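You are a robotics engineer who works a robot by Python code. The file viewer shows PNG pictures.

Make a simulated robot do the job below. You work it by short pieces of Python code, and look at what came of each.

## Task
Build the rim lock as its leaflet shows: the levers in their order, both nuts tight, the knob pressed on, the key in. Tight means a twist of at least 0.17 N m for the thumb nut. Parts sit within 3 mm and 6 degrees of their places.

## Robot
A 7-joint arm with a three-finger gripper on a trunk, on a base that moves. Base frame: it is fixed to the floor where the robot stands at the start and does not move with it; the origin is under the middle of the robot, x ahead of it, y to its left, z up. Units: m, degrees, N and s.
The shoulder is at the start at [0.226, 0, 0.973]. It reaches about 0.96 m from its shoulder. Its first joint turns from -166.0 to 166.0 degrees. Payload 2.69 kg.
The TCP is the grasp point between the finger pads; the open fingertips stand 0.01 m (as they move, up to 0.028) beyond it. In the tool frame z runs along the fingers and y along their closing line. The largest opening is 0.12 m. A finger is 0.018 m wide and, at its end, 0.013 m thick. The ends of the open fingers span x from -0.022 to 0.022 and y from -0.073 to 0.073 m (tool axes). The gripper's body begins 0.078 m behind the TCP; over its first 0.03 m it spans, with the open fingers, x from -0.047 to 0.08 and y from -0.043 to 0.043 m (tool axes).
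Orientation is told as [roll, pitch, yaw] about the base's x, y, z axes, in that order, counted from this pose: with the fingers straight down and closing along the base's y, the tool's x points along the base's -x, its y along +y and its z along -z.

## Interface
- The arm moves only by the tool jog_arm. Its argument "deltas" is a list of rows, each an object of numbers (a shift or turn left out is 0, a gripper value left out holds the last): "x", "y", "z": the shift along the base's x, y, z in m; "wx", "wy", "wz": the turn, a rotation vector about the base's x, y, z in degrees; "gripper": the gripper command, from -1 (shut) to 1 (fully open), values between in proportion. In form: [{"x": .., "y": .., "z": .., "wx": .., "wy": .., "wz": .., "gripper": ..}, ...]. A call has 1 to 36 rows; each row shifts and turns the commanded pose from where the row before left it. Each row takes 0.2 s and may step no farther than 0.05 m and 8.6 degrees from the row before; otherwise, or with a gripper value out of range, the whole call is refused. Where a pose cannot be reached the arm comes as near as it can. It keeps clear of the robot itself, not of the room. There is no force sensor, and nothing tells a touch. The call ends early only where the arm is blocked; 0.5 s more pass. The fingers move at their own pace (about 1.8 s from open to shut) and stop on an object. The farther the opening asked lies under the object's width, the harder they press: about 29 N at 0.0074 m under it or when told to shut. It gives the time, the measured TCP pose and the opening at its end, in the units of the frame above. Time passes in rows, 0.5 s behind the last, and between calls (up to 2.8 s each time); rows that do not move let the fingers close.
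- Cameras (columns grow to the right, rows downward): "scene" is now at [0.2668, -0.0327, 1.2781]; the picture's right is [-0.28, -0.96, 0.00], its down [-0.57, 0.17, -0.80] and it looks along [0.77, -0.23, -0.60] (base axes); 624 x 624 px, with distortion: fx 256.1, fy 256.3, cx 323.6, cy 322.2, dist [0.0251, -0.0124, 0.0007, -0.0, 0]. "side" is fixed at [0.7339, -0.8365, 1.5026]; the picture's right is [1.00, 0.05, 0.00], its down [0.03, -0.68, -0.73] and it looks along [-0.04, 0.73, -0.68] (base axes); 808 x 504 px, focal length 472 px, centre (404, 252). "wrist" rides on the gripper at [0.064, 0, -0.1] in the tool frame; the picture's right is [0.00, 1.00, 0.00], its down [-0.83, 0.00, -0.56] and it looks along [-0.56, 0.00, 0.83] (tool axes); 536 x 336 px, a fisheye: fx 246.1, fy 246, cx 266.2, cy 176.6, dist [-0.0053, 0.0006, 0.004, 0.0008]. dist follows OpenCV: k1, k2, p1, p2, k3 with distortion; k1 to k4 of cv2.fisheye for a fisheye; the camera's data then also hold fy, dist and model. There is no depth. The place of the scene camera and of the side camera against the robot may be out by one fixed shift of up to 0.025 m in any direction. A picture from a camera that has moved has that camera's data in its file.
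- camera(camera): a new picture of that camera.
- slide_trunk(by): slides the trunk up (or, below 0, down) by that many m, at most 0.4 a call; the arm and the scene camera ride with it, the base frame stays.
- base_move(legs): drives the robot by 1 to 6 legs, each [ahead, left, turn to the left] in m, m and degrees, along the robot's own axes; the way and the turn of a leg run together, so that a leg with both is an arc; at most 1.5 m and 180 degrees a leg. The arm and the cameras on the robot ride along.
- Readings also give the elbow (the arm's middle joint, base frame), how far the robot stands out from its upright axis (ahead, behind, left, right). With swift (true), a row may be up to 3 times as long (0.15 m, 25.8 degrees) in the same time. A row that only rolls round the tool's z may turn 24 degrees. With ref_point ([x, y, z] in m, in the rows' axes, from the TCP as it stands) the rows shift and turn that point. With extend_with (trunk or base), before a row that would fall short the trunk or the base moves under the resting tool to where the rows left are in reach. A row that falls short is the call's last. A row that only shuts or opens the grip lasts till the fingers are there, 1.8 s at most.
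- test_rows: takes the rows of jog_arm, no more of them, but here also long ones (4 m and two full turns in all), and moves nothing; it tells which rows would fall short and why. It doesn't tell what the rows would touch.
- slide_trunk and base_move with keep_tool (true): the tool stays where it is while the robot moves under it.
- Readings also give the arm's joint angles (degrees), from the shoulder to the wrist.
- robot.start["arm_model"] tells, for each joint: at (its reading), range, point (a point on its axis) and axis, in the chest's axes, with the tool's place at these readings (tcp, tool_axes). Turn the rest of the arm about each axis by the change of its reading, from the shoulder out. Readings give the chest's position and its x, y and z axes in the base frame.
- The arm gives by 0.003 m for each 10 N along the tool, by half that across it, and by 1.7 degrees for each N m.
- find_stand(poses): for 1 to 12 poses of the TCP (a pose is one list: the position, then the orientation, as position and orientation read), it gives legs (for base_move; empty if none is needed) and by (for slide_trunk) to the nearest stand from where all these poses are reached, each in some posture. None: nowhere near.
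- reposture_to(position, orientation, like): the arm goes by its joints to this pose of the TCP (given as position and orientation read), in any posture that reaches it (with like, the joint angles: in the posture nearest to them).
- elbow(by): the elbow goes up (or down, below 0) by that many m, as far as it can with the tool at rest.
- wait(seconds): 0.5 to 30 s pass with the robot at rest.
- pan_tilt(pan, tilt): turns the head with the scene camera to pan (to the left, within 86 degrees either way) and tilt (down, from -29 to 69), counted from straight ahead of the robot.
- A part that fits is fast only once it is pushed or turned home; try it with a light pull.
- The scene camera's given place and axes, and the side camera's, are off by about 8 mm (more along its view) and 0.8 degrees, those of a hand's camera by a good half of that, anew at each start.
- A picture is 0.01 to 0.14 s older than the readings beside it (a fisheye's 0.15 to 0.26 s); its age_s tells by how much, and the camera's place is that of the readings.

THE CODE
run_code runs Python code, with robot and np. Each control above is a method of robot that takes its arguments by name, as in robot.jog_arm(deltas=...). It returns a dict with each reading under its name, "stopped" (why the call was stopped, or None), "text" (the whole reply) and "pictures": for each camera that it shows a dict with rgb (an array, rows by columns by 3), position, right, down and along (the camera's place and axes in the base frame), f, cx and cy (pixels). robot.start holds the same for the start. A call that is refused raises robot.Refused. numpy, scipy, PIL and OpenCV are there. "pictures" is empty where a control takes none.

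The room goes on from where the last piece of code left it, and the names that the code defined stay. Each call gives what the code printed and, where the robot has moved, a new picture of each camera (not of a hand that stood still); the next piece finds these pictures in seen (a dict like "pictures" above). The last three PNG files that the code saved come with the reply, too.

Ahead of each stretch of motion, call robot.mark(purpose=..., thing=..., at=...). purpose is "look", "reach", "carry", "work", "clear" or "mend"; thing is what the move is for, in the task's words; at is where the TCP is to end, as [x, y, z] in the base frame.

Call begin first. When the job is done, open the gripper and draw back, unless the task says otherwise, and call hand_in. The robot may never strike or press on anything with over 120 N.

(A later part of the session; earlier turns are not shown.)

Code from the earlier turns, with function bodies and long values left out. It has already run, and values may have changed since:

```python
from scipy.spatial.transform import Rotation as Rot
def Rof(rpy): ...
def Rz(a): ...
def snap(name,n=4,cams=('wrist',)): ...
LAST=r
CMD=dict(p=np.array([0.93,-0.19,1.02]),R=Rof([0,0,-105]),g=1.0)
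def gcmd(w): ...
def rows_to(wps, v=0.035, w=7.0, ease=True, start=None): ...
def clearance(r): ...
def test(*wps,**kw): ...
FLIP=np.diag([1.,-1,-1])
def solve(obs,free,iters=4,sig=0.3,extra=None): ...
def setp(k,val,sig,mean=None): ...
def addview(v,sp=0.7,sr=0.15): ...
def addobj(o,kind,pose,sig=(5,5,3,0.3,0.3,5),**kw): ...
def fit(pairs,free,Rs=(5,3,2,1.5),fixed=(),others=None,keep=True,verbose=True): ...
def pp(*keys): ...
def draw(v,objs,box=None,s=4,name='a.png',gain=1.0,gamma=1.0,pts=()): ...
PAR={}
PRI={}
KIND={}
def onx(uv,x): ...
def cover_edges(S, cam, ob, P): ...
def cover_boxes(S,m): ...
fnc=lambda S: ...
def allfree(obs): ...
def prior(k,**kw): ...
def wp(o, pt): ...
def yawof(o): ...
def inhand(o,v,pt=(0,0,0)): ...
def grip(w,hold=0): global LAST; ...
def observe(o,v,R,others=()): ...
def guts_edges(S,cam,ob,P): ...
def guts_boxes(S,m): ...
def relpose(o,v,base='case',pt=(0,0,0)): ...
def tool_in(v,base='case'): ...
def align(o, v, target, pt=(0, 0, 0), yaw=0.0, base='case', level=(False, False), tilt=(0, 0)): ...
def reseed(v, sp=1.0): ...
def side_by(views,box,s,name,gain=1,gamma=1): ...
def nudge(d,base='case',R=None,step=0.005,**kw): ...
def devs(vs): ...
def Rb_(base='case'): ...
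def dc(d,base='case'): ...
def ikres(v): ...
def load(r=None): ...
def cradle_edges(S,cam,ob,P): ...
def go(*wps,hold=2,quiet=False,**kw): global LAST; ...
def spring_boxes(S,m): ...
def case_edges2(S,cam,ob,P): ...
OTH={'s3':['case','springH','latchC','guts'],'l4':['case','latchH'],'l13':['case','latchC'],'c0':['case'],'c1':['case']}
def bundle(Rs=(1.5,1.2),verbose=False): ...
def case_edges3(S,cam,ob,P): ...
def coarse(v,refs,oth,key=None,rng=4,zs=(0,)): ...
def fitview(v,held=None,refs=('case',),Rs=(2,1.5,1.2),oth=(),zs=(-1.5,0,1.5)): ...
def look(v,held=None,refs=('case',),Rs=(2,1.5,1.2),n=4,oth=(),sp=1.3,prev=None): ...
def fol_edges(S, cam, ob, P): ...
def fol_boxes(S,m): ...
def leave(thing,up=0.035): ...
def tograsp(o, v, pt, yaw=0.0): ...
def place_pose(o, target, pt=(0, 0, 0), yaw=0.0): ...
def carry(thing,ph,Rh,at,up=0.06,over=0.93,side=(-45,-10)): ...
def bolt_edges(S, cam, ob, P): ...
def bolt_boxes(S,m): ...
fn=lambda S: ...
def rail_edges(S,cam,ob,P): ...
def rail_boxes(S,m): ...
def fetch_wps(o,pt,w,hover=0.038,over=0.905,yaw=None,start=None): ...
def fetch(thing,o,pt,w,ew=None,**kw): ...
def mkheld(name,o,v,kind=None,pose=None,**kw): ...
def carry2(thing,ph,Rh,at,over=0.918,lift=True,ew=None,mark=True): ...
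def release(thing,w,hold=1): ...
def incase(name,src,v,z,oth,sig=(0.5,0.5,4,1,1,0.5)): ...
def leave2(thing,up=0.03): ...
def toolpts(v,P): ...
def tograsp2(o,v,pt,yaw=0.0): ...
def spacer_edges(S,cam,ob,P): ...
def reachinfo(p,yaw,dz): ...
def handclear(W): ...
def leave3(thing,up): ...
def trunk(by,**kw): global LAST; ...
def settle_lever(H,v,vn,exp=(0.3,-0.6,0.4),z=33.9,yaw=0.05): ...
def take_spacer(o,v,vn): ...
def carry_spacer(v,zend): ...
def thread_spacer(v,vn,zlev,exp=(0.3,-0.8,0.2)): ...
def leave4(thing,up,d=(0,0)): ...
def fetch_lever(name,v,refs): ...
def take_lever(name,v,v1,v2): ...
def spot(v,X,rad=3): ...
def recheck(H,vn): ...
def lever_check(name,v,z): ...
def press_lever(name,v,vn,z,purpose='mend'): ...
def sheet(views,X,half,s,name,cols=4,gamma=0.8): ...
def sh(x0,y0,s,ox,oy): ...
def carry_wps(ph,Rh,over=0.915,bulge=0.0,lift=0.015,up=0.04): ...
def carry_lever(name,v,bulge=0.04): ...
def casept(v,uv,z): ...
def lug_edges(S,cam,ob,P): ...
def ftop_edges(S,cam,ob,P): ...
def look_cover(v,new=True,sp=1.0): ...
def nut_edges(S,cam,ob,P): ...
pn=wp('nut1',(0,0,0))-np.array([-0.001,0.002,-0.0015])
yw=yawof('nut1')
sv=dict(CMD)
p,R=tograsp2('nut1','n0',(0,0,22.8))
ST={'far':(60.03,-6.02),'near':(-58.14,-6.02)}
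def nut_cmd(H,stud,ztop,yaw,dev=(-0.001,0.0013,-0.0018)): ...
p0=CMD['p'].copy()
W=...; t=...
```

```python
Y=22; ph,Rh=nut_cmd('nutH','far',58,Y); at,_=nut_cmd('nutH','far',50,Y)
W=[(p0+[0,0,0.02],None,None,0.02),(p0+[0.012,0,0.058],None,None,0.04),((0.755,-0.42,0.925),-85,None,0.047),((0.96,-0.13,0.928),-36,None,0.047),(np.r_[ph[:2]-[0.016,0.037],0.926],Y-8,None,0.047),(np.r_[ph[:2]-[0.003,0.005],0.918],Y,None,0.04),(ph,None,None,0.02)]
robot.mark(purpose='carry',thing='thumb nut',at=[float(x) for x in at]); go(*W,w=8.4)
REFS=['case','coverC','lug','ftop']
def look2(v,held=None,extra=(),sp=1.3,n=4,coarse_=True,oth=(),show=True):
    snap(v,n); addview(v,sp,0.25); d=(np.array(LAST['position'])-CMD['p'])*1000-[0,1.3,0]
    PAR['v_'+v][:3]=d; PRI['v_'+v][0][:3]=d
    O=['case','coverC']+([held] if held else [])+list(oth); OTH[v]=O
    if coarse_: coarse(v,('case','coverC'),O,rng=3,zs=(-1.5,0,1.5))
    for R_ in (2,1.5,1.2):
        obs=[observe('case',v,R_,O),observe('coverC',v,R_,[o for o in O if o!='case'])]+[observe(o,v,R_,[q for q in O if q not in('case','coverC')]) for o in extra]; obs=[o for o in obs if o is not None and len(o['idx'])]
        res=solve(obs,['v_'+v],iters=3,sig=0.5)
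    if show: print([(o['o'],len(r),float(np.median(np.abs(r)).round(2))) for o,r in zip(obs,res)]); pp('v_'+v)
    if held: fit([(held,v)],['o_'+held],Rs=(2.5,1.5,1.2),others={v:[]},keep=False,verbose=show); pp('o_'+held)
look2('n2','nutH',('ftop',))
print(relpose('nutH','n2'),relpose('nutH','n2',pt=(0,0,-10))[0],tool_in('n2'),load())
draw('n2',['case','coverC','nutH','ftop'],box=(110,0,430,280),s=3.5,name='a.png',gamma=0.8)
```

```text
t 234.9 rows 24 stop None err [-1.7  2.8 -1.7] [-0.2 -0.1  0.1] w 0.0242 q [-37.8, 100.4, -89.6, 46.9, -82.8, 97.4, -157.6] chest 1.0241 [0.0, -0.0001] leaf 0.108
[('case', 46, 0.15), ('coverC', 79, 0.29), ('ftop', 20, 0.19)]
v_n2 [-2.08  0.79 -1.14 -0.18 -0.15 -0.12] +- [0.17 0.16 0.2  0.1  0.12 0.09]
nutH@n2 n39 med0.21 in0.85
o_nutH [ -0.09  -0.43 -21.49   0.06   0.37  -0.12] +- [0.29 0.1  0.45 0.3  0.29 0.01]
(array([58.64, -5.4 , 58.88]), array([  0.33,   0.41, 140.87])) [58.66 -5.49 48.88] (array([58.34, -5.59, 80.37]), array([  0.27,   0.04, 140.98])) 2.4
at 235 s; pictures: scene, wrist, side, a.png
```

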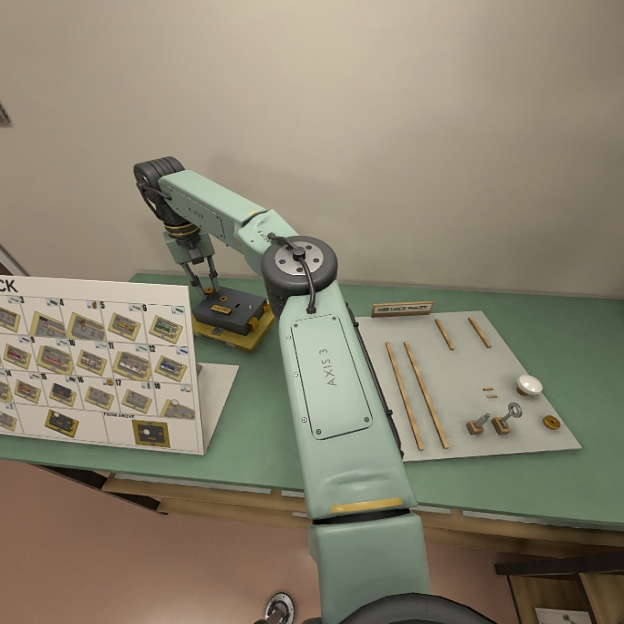

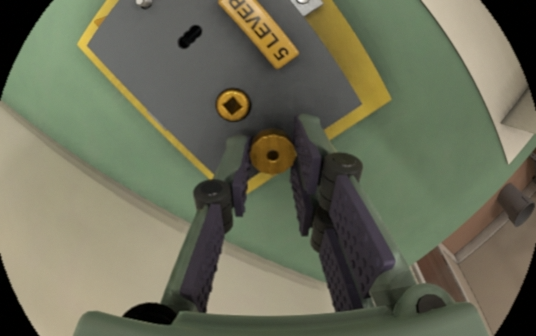

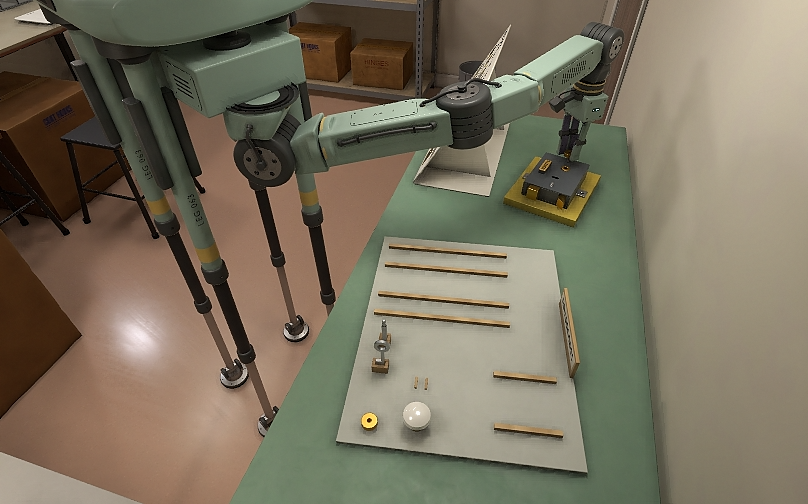

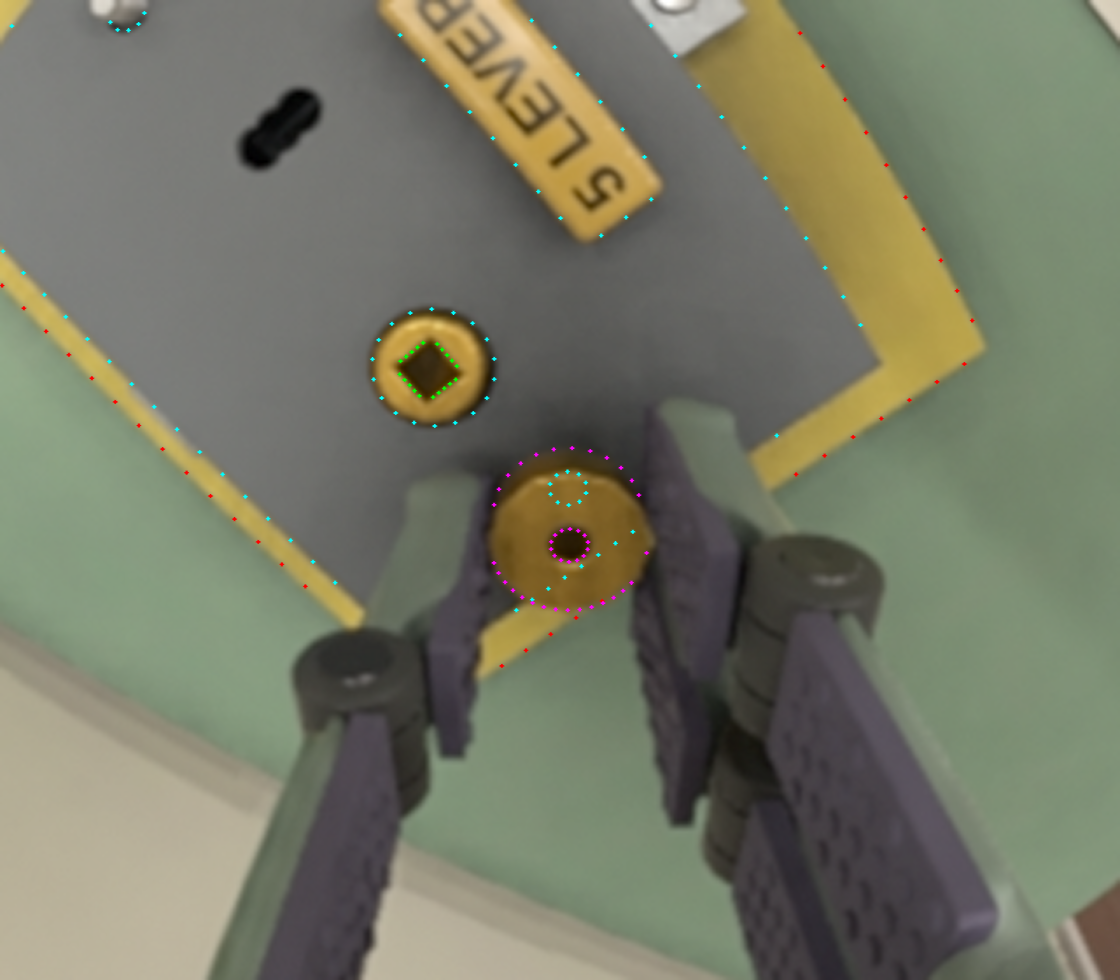

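```python
KIND['nut']['boxes']=lambda S,m:[(-11-m,11+m,-8-m,8+m,-S['h'],m),(-8-m,8+m,-11-m,11+m,-S['h'],m)] if m>0 else []
prior('cover',t=(3.1,0.1)); PAR['s_cover'][2]=3.1
def refit(v,extra=('ftop',)):
    O=OTH[v]
    for R_ in (2,1.5,1.2):
        obs=[observe('case',v,R_,O),observe('coverC',v,R_,[o for o in O if o!='case'])]+[observe(o,v,R_,[q for q in O if q not in('case','coverC')]) for o in extra]; obs=[o for o in obs if o is not None and len(o['idx'])]
        res=solve(obs,['v_'+v],iters=3,sig=0.5)
    print([(o['o'],len(r),float(np.median(np.abs(r)).round(2))) for o,r in zip(obs,res)]); pp('v_'+v); return obs
ob1=refit('n2')
ob2=[observe('case','cv7',1.2,['case','coverC']),observe('lug','cv7',1.2,[]),observe('ftop','cv7',1.2,[]),observe('coverC','cv7',1.2,['coverC'])]
res=solve(ob1+ob2,['v_n2','v_cv7','o_coverC'],iters=4,sig=0.5); pp('v_n2','o_coverC'); print([float(np.median(np.abs(r)).round(2)) for r in res])
print(relpose('nutH','n2',pt=(0,0,-10))[0])
p,R=align('nutH','n2',(*ST['far'],43.3),pt=(0,0,-10),yaw=None); p=p-np.array([0.4,-0.3,-0.2])/1000; print((p-CMD['p'])*1000)
go((p,None,None,0.004))
look2('n3','nutH',('ftop',),sp=1.0)
print(relpose('nutH','n3',pt=(0,0,-10)),tool_in('n3'),load())
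draw('n3',['coverC','nutH','ftop'],box=(200,60,350,210),s=6,name='a.png',gamma=0.8)
```

```text
[('case', 45, 0.15), ('coverC', 73, 0.28), ('ftop', 20, 0.18)]
v_n2 [-2.09  0.78 -1.14 -0.18 -0.15 -0.12] +- [0.17 0.16 0.2  0.1  0.12 0.09]
v_n2 [-2.08  0.76 -1.12 -0.17 -0.14 -0.1 ] +- [0.2  0.18 0.22 0.1  0.13 0.1 ]
o_coverC [ 0.5  -0.51 32.93 -0.06 -0.08  0.18] +- [0.12 0.12 0.21 0.17 0.18 0.13]
[0.15, 0.25, 0.16, 0.07, 0.1, 0.11, 0.13]
[58.63 -5.5  48.9 ]
[ 0.7416  1.2756 -5.4011]
t 235.8 rows 4 stop None err [-1.1  1.5 -0.6] [-0.2 -0.1  0.1] w 0.0242 q [-37.9, 99.9, -89.8, 46.7, -83.0, 97.0, -157.7] chest 1.0241 [0.0, 0.0] leaf 0.107
[('case', 45, 0.16), ('coverC', 74, 0.24), ('ftop', 20, 0.19)]
v_n3 [-1.66 -0.24 -1.28 -0.13 -0.16 -0.13] +- [0.15 0.14 0.19 0.09 0.12 0.09]
nutH@n3 n40 med0.25 in0.72
o_nutH [ -0.11  -0.44 -21.4    0.05   0.37  -0.12] +- [0.29 0.1  0.45 0.3  0.3  0.01]
(array([59.47, -6.37, 43.42]), array([  0.28,   0.45, 140.86])) (array([59.11, -6.48, 74.83]), array([  0.23,   0.07, 140.98])) 2.4
at 236 s; pictures: scene, wrist, side, a.png
```

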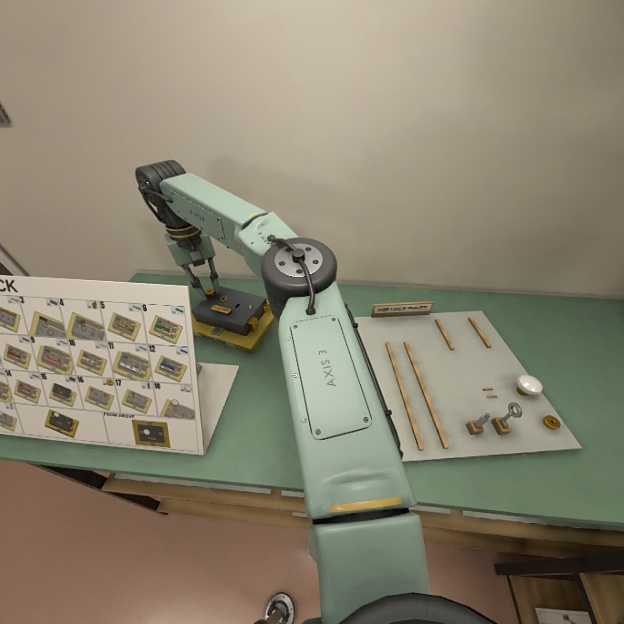

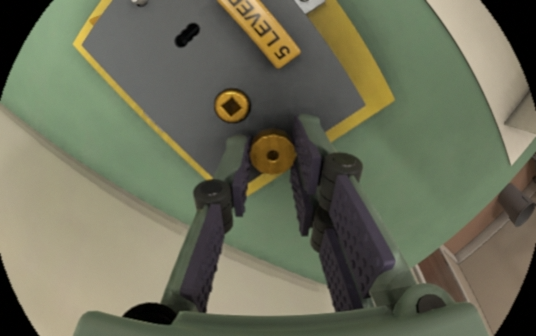

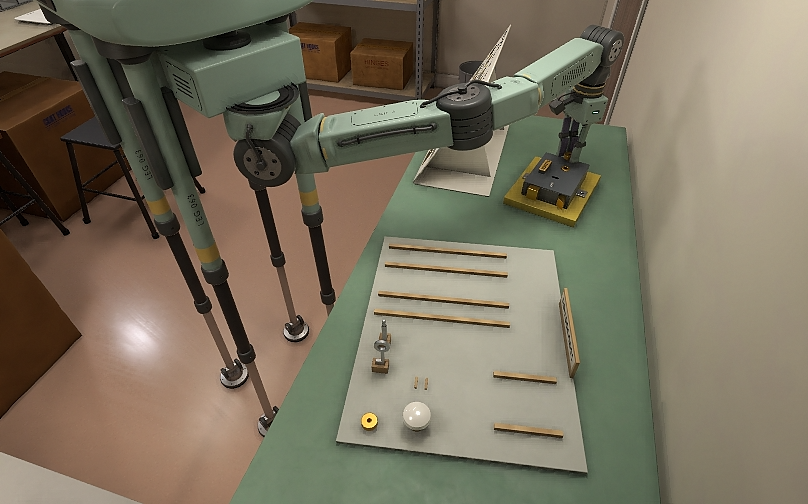

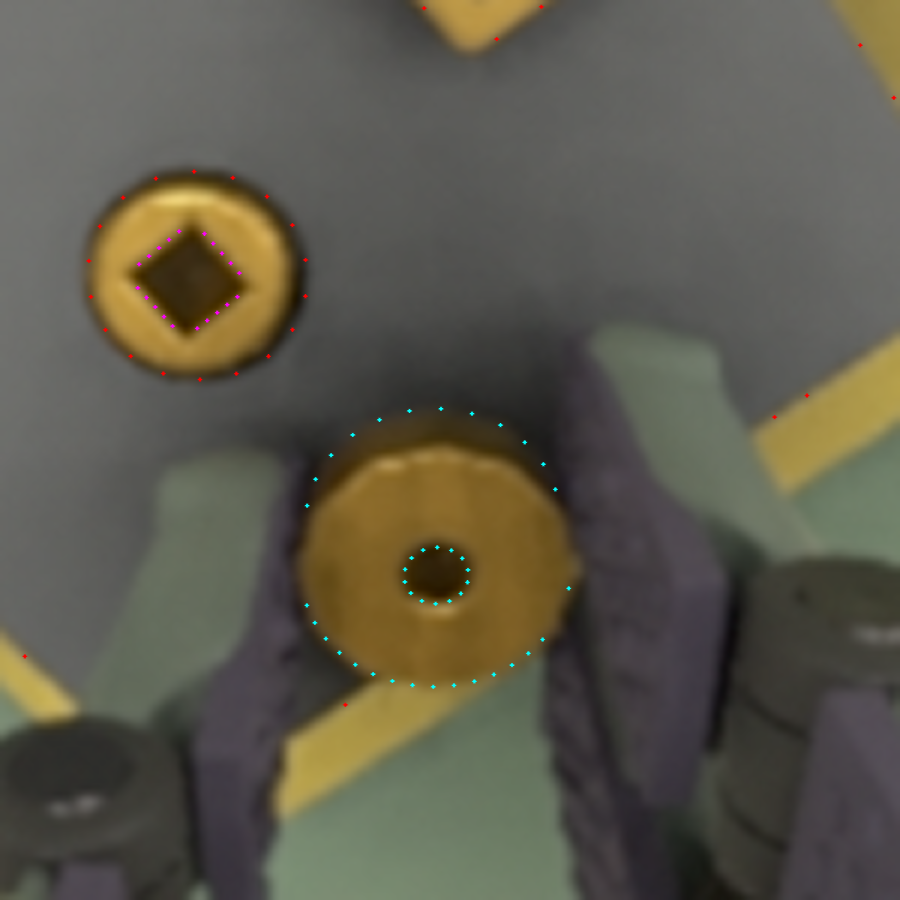

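```python
p,R=align('nutH','n3',(*ST['far'],38.8),pt=(0,0,-10),yaw=None); print((p-CMD['p'])*1000)
go((p,None,None,0.002))
look2('n4','nutH',('ftop',),sp=1.0)
print(relpose('nutH','n4',pt=(0,0,-10)),tool_in('n4'),load(),LAST["joints allow a turn about the tool's z of"])
draw('n4',['coverC','nutH','ftop'],box=(200,60,350,210),s=6,name='a.png',gamma=0.8)
```

```text
[-0.0356  0.666  -4.619 ]
t 236.9 rows 5 stop None err [ 0.1  2.3 -1.8] [-0.2 -0.1  0.1] w 0.0242 q [-37.9, 99.6, -90.0, 46.8, -83.1, 96.6, -157.6] chest 1.0241 [0.0, 0.0] leaf 0.107
[('case', 46, 0.14), ('coverC', 71, 0.2), ('ftop', 20, 0.24)]
v_n4 [-1.12 -0.06 -0.88 -0.18 -0.19 -0.15] +- [0.14 0.14 0.18 0.09 0.11 0.08]
nutH@n4 n40 med0.22 in0.78
o_nutH [ -0.18  -0.49 -21.43   0.07   0.37  -0.12] +- [0.29 0.1  0.45 0.3  0.3  0.01]
(array([60.52, -6.45, 39.18]), array([  0.35,   0.45, 140.84])) (array([60.09, -6.52, 70.61]), array([  0.28,   0.08, 140.96])) 2.4 [330.0, -10.0]
at 237 s; pictures: scene, wrist, side, a.png
```

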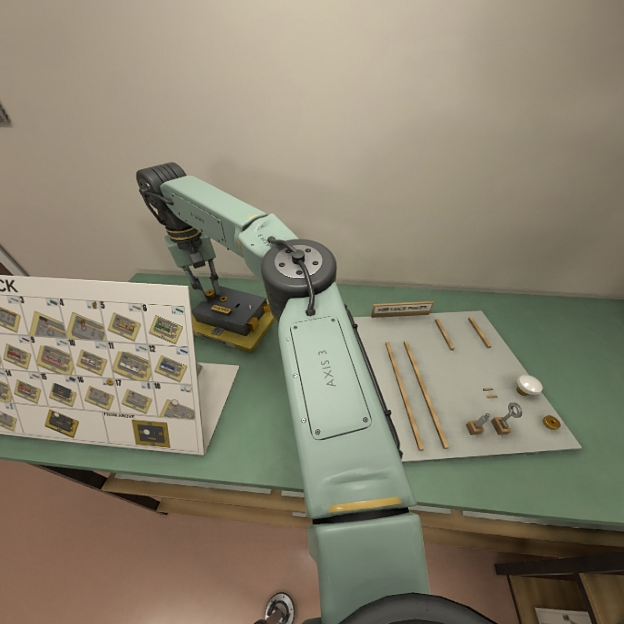

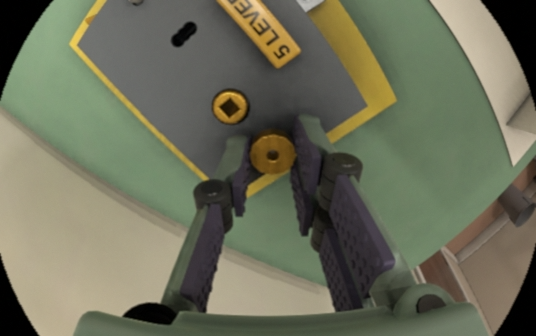

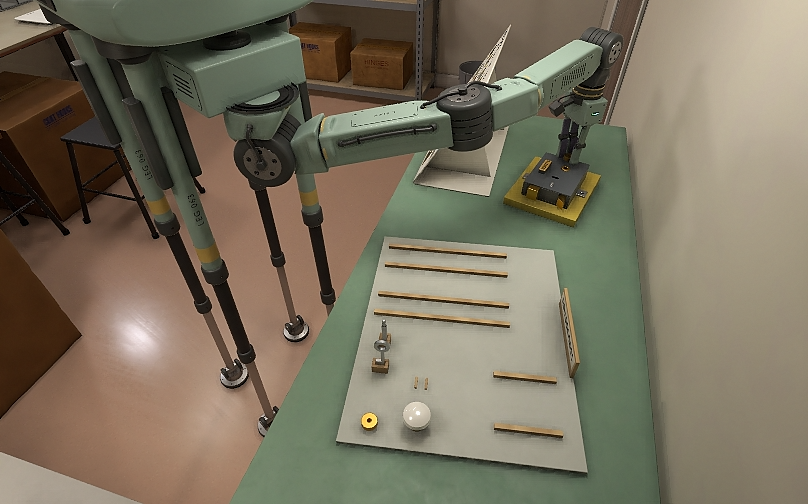

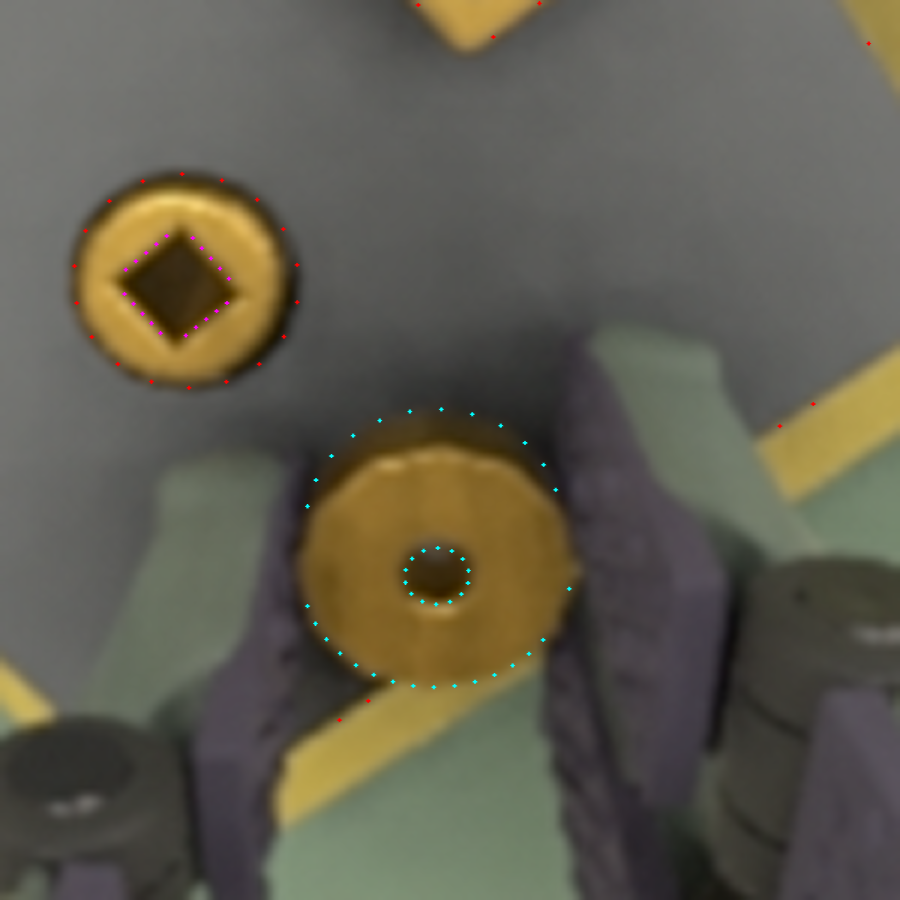

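```python
p,R=align('nutH','n4',(60.1,-6.2,36.6),pt=(0,0,-10),yaw=None); print((p-CMD['p'])*1000)
go((p,None,None,0.0015))
look2('n5','nutH',('ftop',),sp=1.0)
print(relpose('nutH','n5',pt=(0,0,-10)),tool_in('n5'),load(),LAST["joints allow a turn about the tool's z of"])
draw('n5',['coverC','nutH','ftop'],box=(200,60,350,210),s=6,name='a.png',gamma=0.8)
```

```text
[-0.4215 -0.245  -2.5777]
t 237.8 rows 4 stop None err [-0.5  1.7  0.4] [ 0.  -0.3  0.1] w 0.0242 q [-37.6, 99.5, -90.0, 47.4, -83.2, 96.2, -157.3] chest 1.0241 [0.0, 0.0] leaf 0.107
[('case', 46, 0.15), ('coverC', 71, 0.2), ('ftop', 20, 0.26)]
v_n5 [-0.7   0.1  -0.16 -0.04 -0.38 -0.16] +- [0.14 0.13 0.18 0.09 0.11 0.08]
nutH@n5 n38 med0.28 in0.82
o_nutH [ -0.42  -0.51 -21.42   0.06   0.37  -0.12] +- [0.3  0.1  0.45 0.3  0.29 0.01]
(array([60.77, -6.67, 37.34]), array([  0.29,   0.68, 140.83])) (array([60.02, -6.55, 68.75]), array([  0.23,   0.31, 140.95])) 2.4 [330.0, -10.0]
at 238 s; pictures: scene, wrist, side, a.png
```

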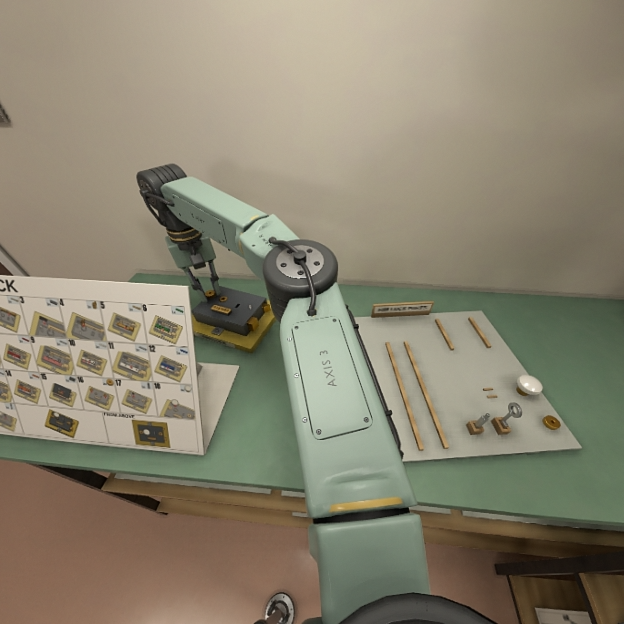

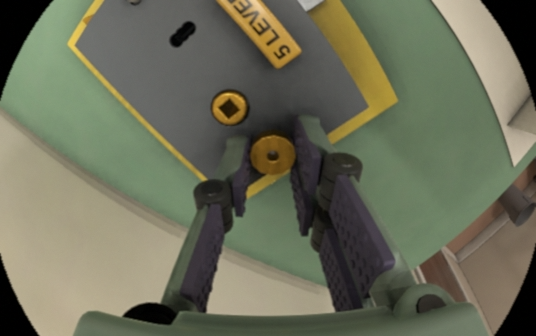

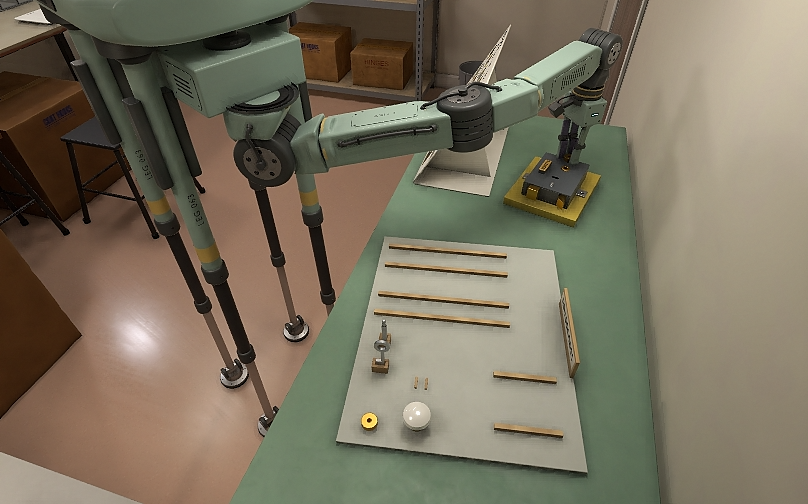

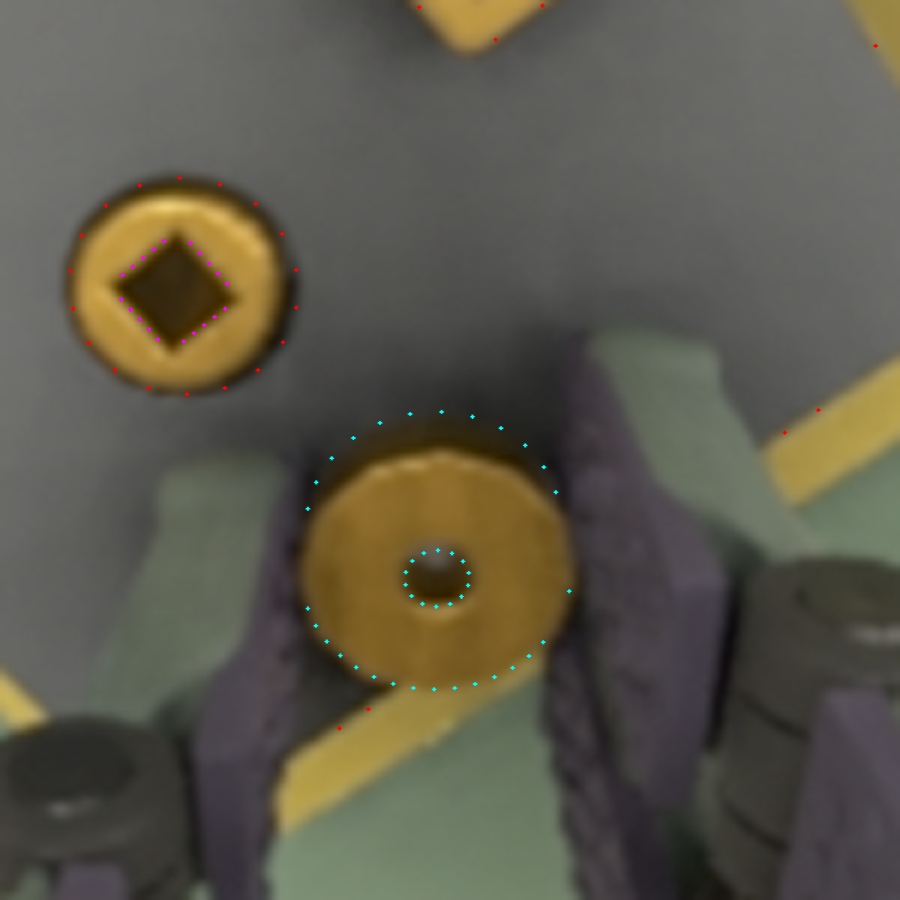

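```python
def roll(deg,dz=0.0,step=23.5,hold=2,g=None,pre=None,quiet=False):
    # clockwise (seen from above) is positive
    global LAST
    rows=[]
    if dz or pre is not None:
        d=np.array([0,0,dz/1000])+(0 if pre is None else pre); rows.append(dict(x=float(d[0]),y=float(d[1]),z=float(d[2]))); CMD['p']=CMD['p']+d
    n=int(np.ceil(abs(deg)/step-1e-9)); rows+=[{'wz':-deg/n} for _ in range(n)]
    if g is not None: rows[0]['gripper']=gcmd(g); CMD['g']=gcmd(g)
    rows+=[{'x':0.0}]*hold
    r=robot.jog_arm(deltas=rows); LAST=r; CMD['R']=Rz(-deg)@CMD['R']
    e=(np.array(r['position'])-CMD['p'])*1000; eo=np.degrees(Rot.from_matrix(Rof(r['orientation'])@CMD['R'].T).as_rotvec())
    if not quiet or r['stopped']: print('t',r['clock'],'stop',r['stopped'],'err',e.round(1),eo.round(1),'w',r['gripper_width'],'q',r['joint angles'],r['chest axes'][2][:2],'leaf',round(clearance(r),3),r["joints allow a turn about the tool's z of"])
    return r
robot.mark(purpose='work',thing='thumb nut',at=[float(x) for x in CMD['p']-[0,0,0.001]])
roll(141,dz=-1.0,step=18)
look2('n6','nutH',('ftop',),sp=1.0)
print(relpose('nutH','n6',pt=(0,0,-10)),tool_in('n6'),load())
draw('n6',['coverC','case','nutH','ftop'],box=(130,0,430,260),s=3.5,name='a.png',gamma=0.8)
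```

```text
t 240.1 stop None err [-1.9  1.9  0.6] [-0.2  0.1  0.2] w 0.0242 q [-37.7, 101.1, -93.9, 47.5, -79.2, 94.9, -16.7] [-0.0004, 0.0] leaf 0.107 [190.0, -150.0]
[('case', 53, 0.11), ('coverC', 53, 0.22), ('ftop', 20, 0.1)]
v_n6 [-1.63  0.48  0.33  0.12 -0.02  0.29] +- [0.19 0.2  0.21 0.13 0.12 0.12]
nutH@n6 n38 med0.25 in0.74
o_nutH [ -0.66  -1.01 -21.89   0.11   0.3   -0.12] +- [0.28 0.09 0.43 0.3  0.3  0.01]
(array([59.23, -6.54, 36.35]), array([0.13, 0.24, 0.28])) (array([59.89, -5.56, 68.24]), array([ 0.03, -0.06,  0.4 ])) 11.8
at 240 s; pictures: scene, wrist, side, a.png
```

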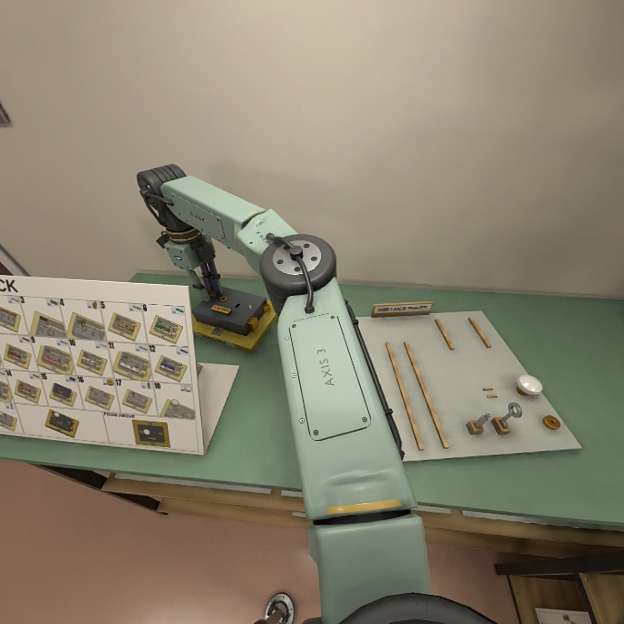

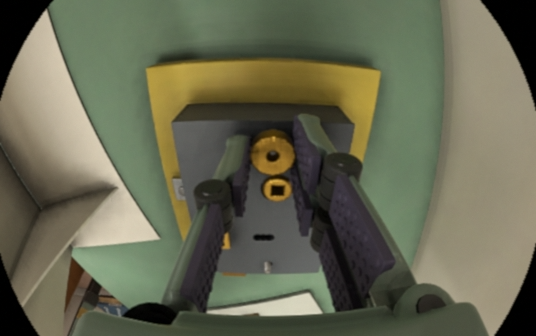

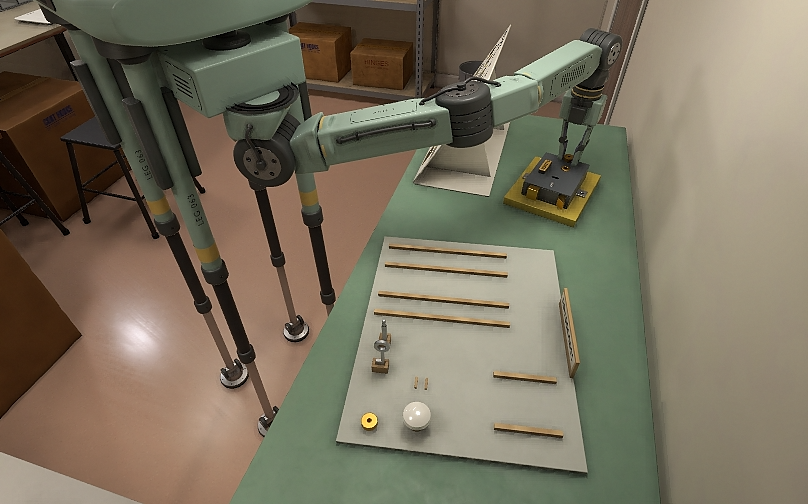

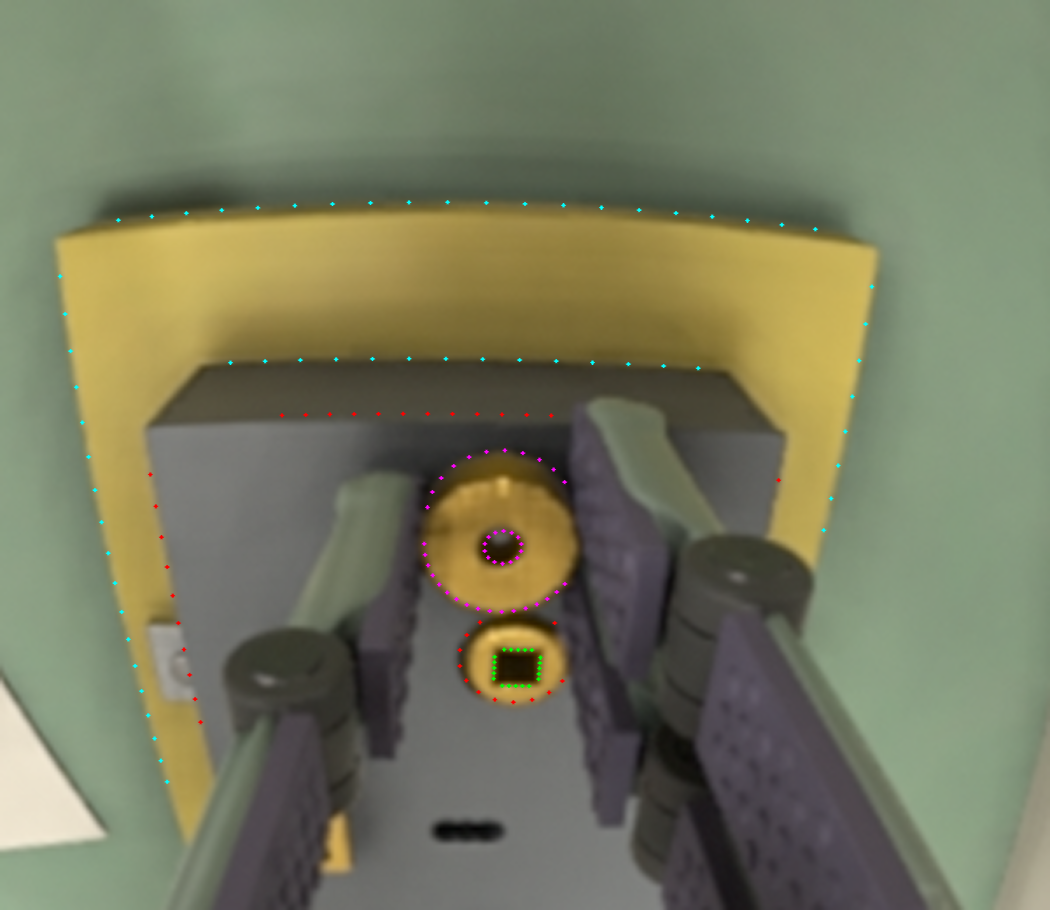

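```python
roll(180,dz=-0.2,step=22.6)
look2('n7','nutH',('ftop',),sp=1.0)
print(relpose('nutH','n7',pt=(0,0,-10)),tool_in('n7'),load())
draw('n7',['coverC','case','nutH','ftop'],box=(130,0,430,260),s=3.5,name='a.png',gamma=0.8)
```

```text
t 242.4 stop None err [-0.3  2.9  0.4] [ 0.5 -0.3 -0.3] w 0.0241 q [-38.0, 104.5, -101.7, 47.7, -71.5, 91.0, 163.0] [-0.0001, 0.0001] leaf 0.107 [10.0, -330.0]
[('case', 35, 0.13), ('coverC', 69, 0.25), ('ftop', 20, 0.42)]
v_n7 [-0.49  0.42 -0.25  0.06 -0.22  0.37] +- [0.14 0.16 0.19 0.15 0.11 0.1 ]
nutH@n7 n36 med0.18 in0.83
o_nutH [ -0.81  -0.71 -21.5    0.07   0.32  -0.12] +- [0.3  0.1  0.45 0.3  0.29 0.01]
(array([61.32, -5.97, 35.96]), array([   0.25,    0.43, -179.64])) (array([60.4 , -6.58, 67.46]), array([   0.18,    0.11, -179.53])) 4.7
at 242 s; pictures: scene, wrist, side, a.png
```

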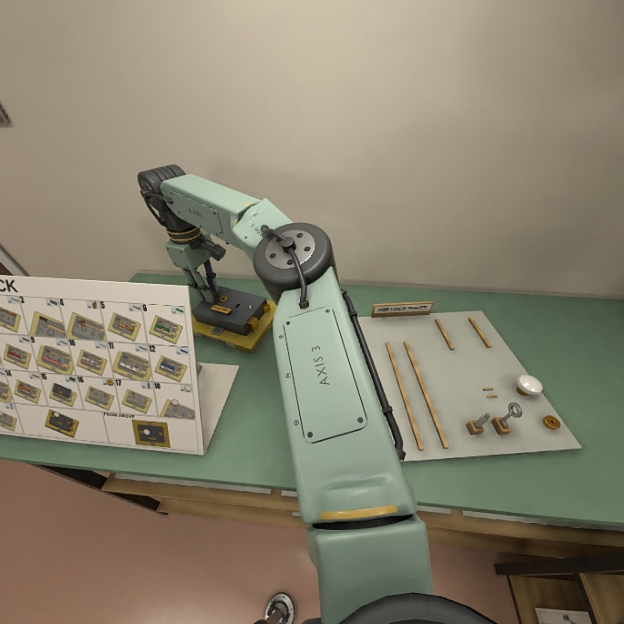

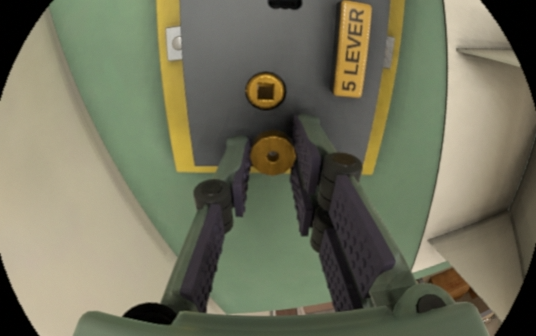

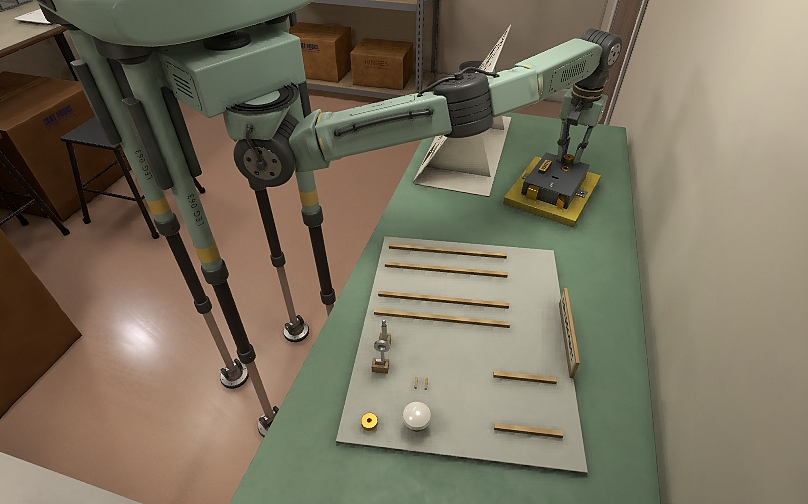

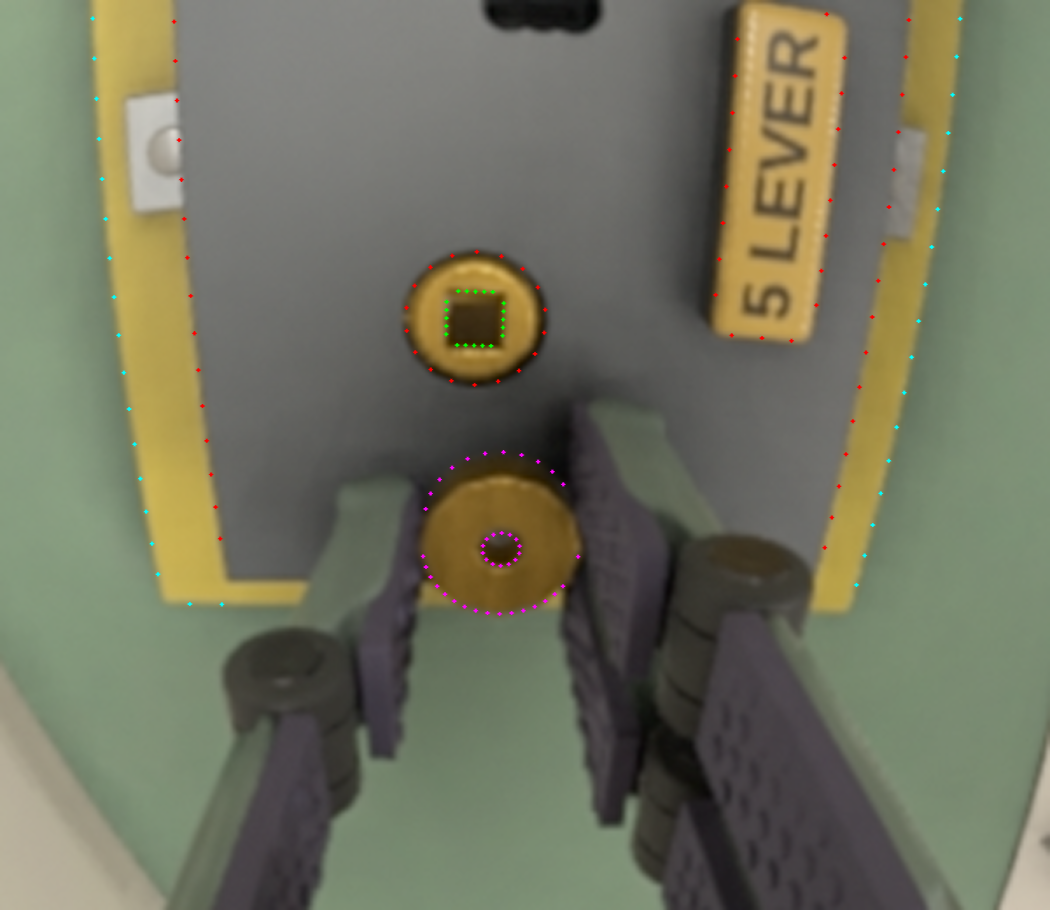

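```python
def stroke(back,fwd,up=1.5,dz=-0.7,wo=0.030,wc=0.019,pre=(0,0,0),stepf=23.5,hold=2):
    global LAST
    d=dc((pre[0],pre[1],up)); nb=int(np.ceil(back/23.5)); nf=int(np.ceil(fwd/stepf))
    rows=[{'gripper':gcmd(wo)},dict(x=float(d[0]),y=float(d[1]),z=float(d[2]))]+[{'wz':back/nb} for _ in range(nb)]+[{'x':0.0},{'gripper':gcmd(wc)}]
    CMD['p']=CMD['p']+d; CMD['R']=Rz(back)@CMD['R']; CMD['g']=gcmd(wc)
    r=robot.jog_arm(deltas=rows); LAST=r; print('regrip t',r['clock'],r['stopped'],'w',r['gripper_width'],'err',((np.array(r['position'])-CMD['p'])*1000).round(1),'q7',r['joint angles'][6],r['chest axes'][2][:2])
    if r['stopped'] or not 0.023<r['gripper_width']<0.0262: return r
    if fwd: r=roll(fwd,dz=dz,step=stepf,hold=hold)
    return r
prior('nut',h=(11.6,0.3),R=(12.3,0.15)); PAR['s_nut'][:2]=[12.3,11.6]; setp('o_nutH',[-0.1,-0.6,-20.0,0,0,0],[0.7,1,1.5,0.3,0.3,0.01])
robot.mark(purpose='work',thing='thumb nut',at=[float(x) for x in CMD['p']+[0,0,0.001]])
stroke(321,321,up=1.9,pre=(0,0.2,0))
look2('n8','nutH',('ftop',),sp=1.0)
print(relpose('nutH','n8'),tool_in('n8'),load())
def nutz(v,stud):
    # height of the nut's top, with the nut held to the stud's axis
    addobj('nutT','nut',(ST[stud][0]+0.1,ST[stud][1]-0.1,46,0,0,0),(0.25,0.25,3,0.05,0.05,0.01),on='case',fm=0.3)
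    X=relpose('nutH',v)[0]; PAR['o_nutT'][:3]=X
    fit([('nutT',v)],['o_nutT'],Rs=(2,1.5,1.2,1.2),others={v:[]},keep=False,verbose=False); return PAR['o_nutT'][:3].round(2)
for v in ('n7','n8'): print(v,nutz(v,'far'))
draw('n8',['coverC','nutT','ftop'],box=(200,60,350,210),s=6,name='a.png',gamma=0.8)
```

```text
regrip t 247.5 None w 0.0241 err [-0.   1.1 -0.8] q7 -157.0 [0.0, 0.0]
t 251.0 stop None err [-0.9  2.6 -1.2] [ 0.2 -0.1  0.1] w 0.0241 q [-38.2, 105.2, -103.2, 47.4, -69.7, 90.7, 162.3] [0.0001, 0.0001] leaf 0.108 [10.0, -330.0]
[('case', 35, 0.08), ('coverC', 69, 0.22), ('ftop', 20, 0.34)]
v_n8 [-0.81 -0.1  -1.37  0.07 -0.12  0.22] +- [0.14 0.16 0.18 0.16 0.12 0.1 ]
nutH@n8 n34 med0.19 in0.85
o_nutH [ -0.12  -0.38 -20.29   0.01   0.01  -0.  ] +- [0.45 0.09 0.7  0.3  0.29 0.01]
(array([59.94, -6.01, 47.25]), array([   0.1 ,    0.08, -179.67])) (array([59.79, -6.36, 67.55]), array([   0.09,    0.07, -179.67])) -0.0
n7 [60.14 -6.06 47.86]
n8 [60.14 -6.03 46.94]
at 251 s; pictures: scene, wrist, side, a.png
```

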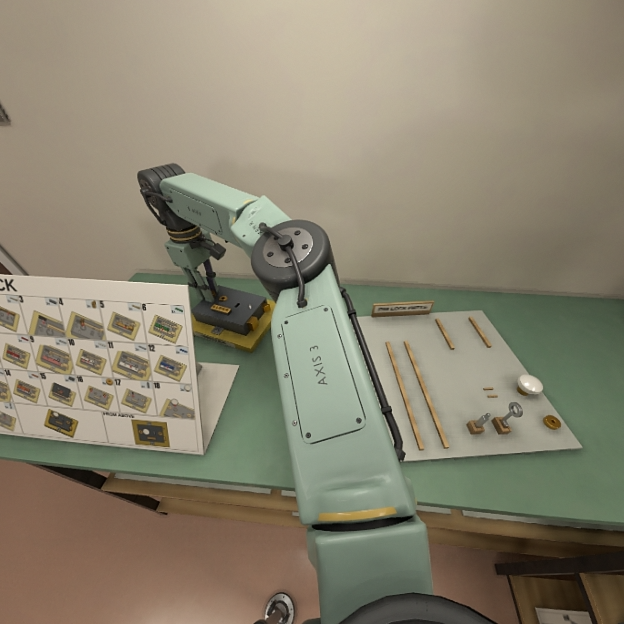

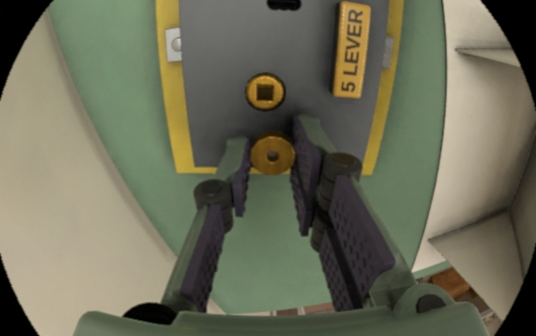

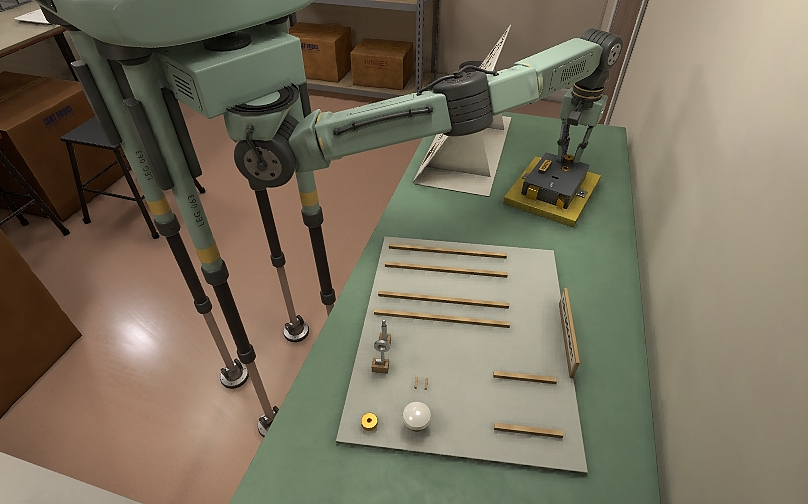

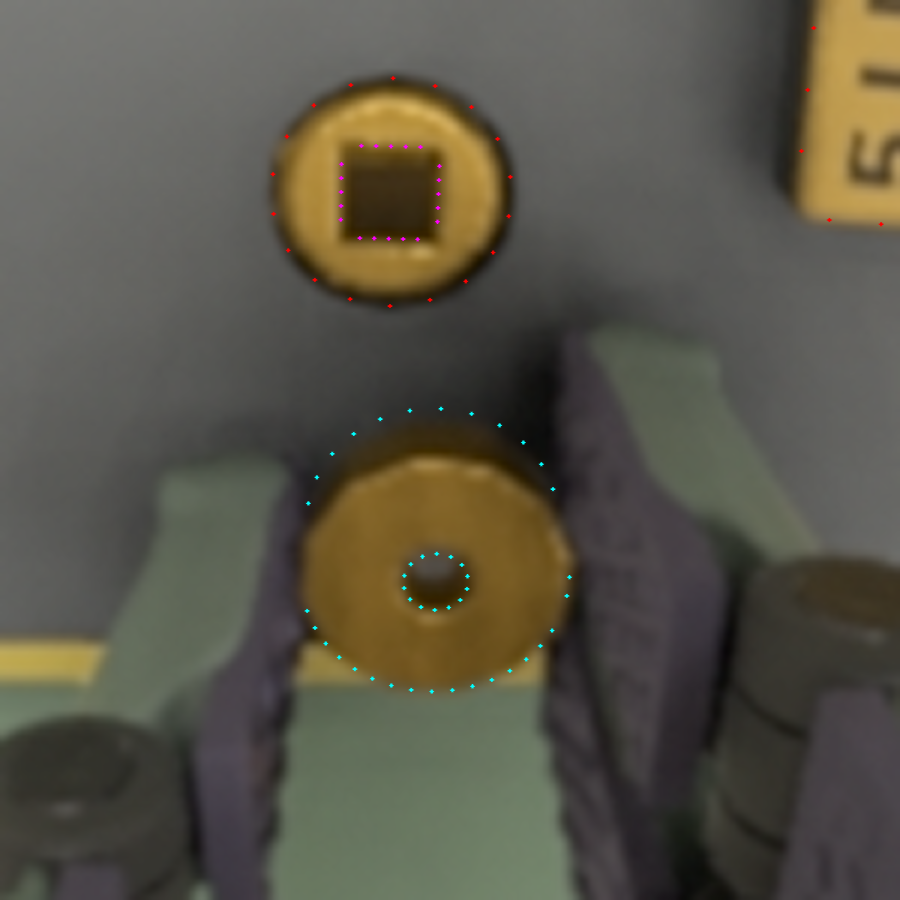

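```python
def nutcheck(v,stud):
    look2(v,'nutH',('ftop',),sp=1.0,show=False); z=nutz(v,stud); print(v,'nut',z,'tool',tool_in(v),'dev',PAR['v_'+v].round(2),load())
    draw(v,['nutT'],box=(230,115,320,195),s=8,name='a.png',gamma=0.7); return z[2]
stroke(321,321,up=0.5,dz=-0.6)
nutcheck('n9','far')
```

```text
regrip t 255.8 None w 0.0241 err [-1.3  2.3 -1.2] q7 -157.5 [0.0, 0.0]
t 259.4 stop None err [-1.1  2.3 -1.5] [-0.1  0.  -0. ] w 0.0241 q [-38.2, 104.5, -101.8, 47.2, -71.4, 91.5, 162.5] [0.0, 0.0] leaf 0.107 [10.0, -330.0]
o_nutH [  0.02  -0.36 -19.92   0.01  -0.02   0.  ] +- [0.47 0.11 0.72 0.3  0.3  0.01]
n9 nut [60.11 -6.04 46.27] tool (array([59.46, -6.27, 67.24]), array([   0.18,   -0.05, -179.94])) dev [-1.04 -0.34 -1.57 -0.08 -0.14 -0.05] 2.4
at 259 s; pictures: scene, wrist, side, a.png
```

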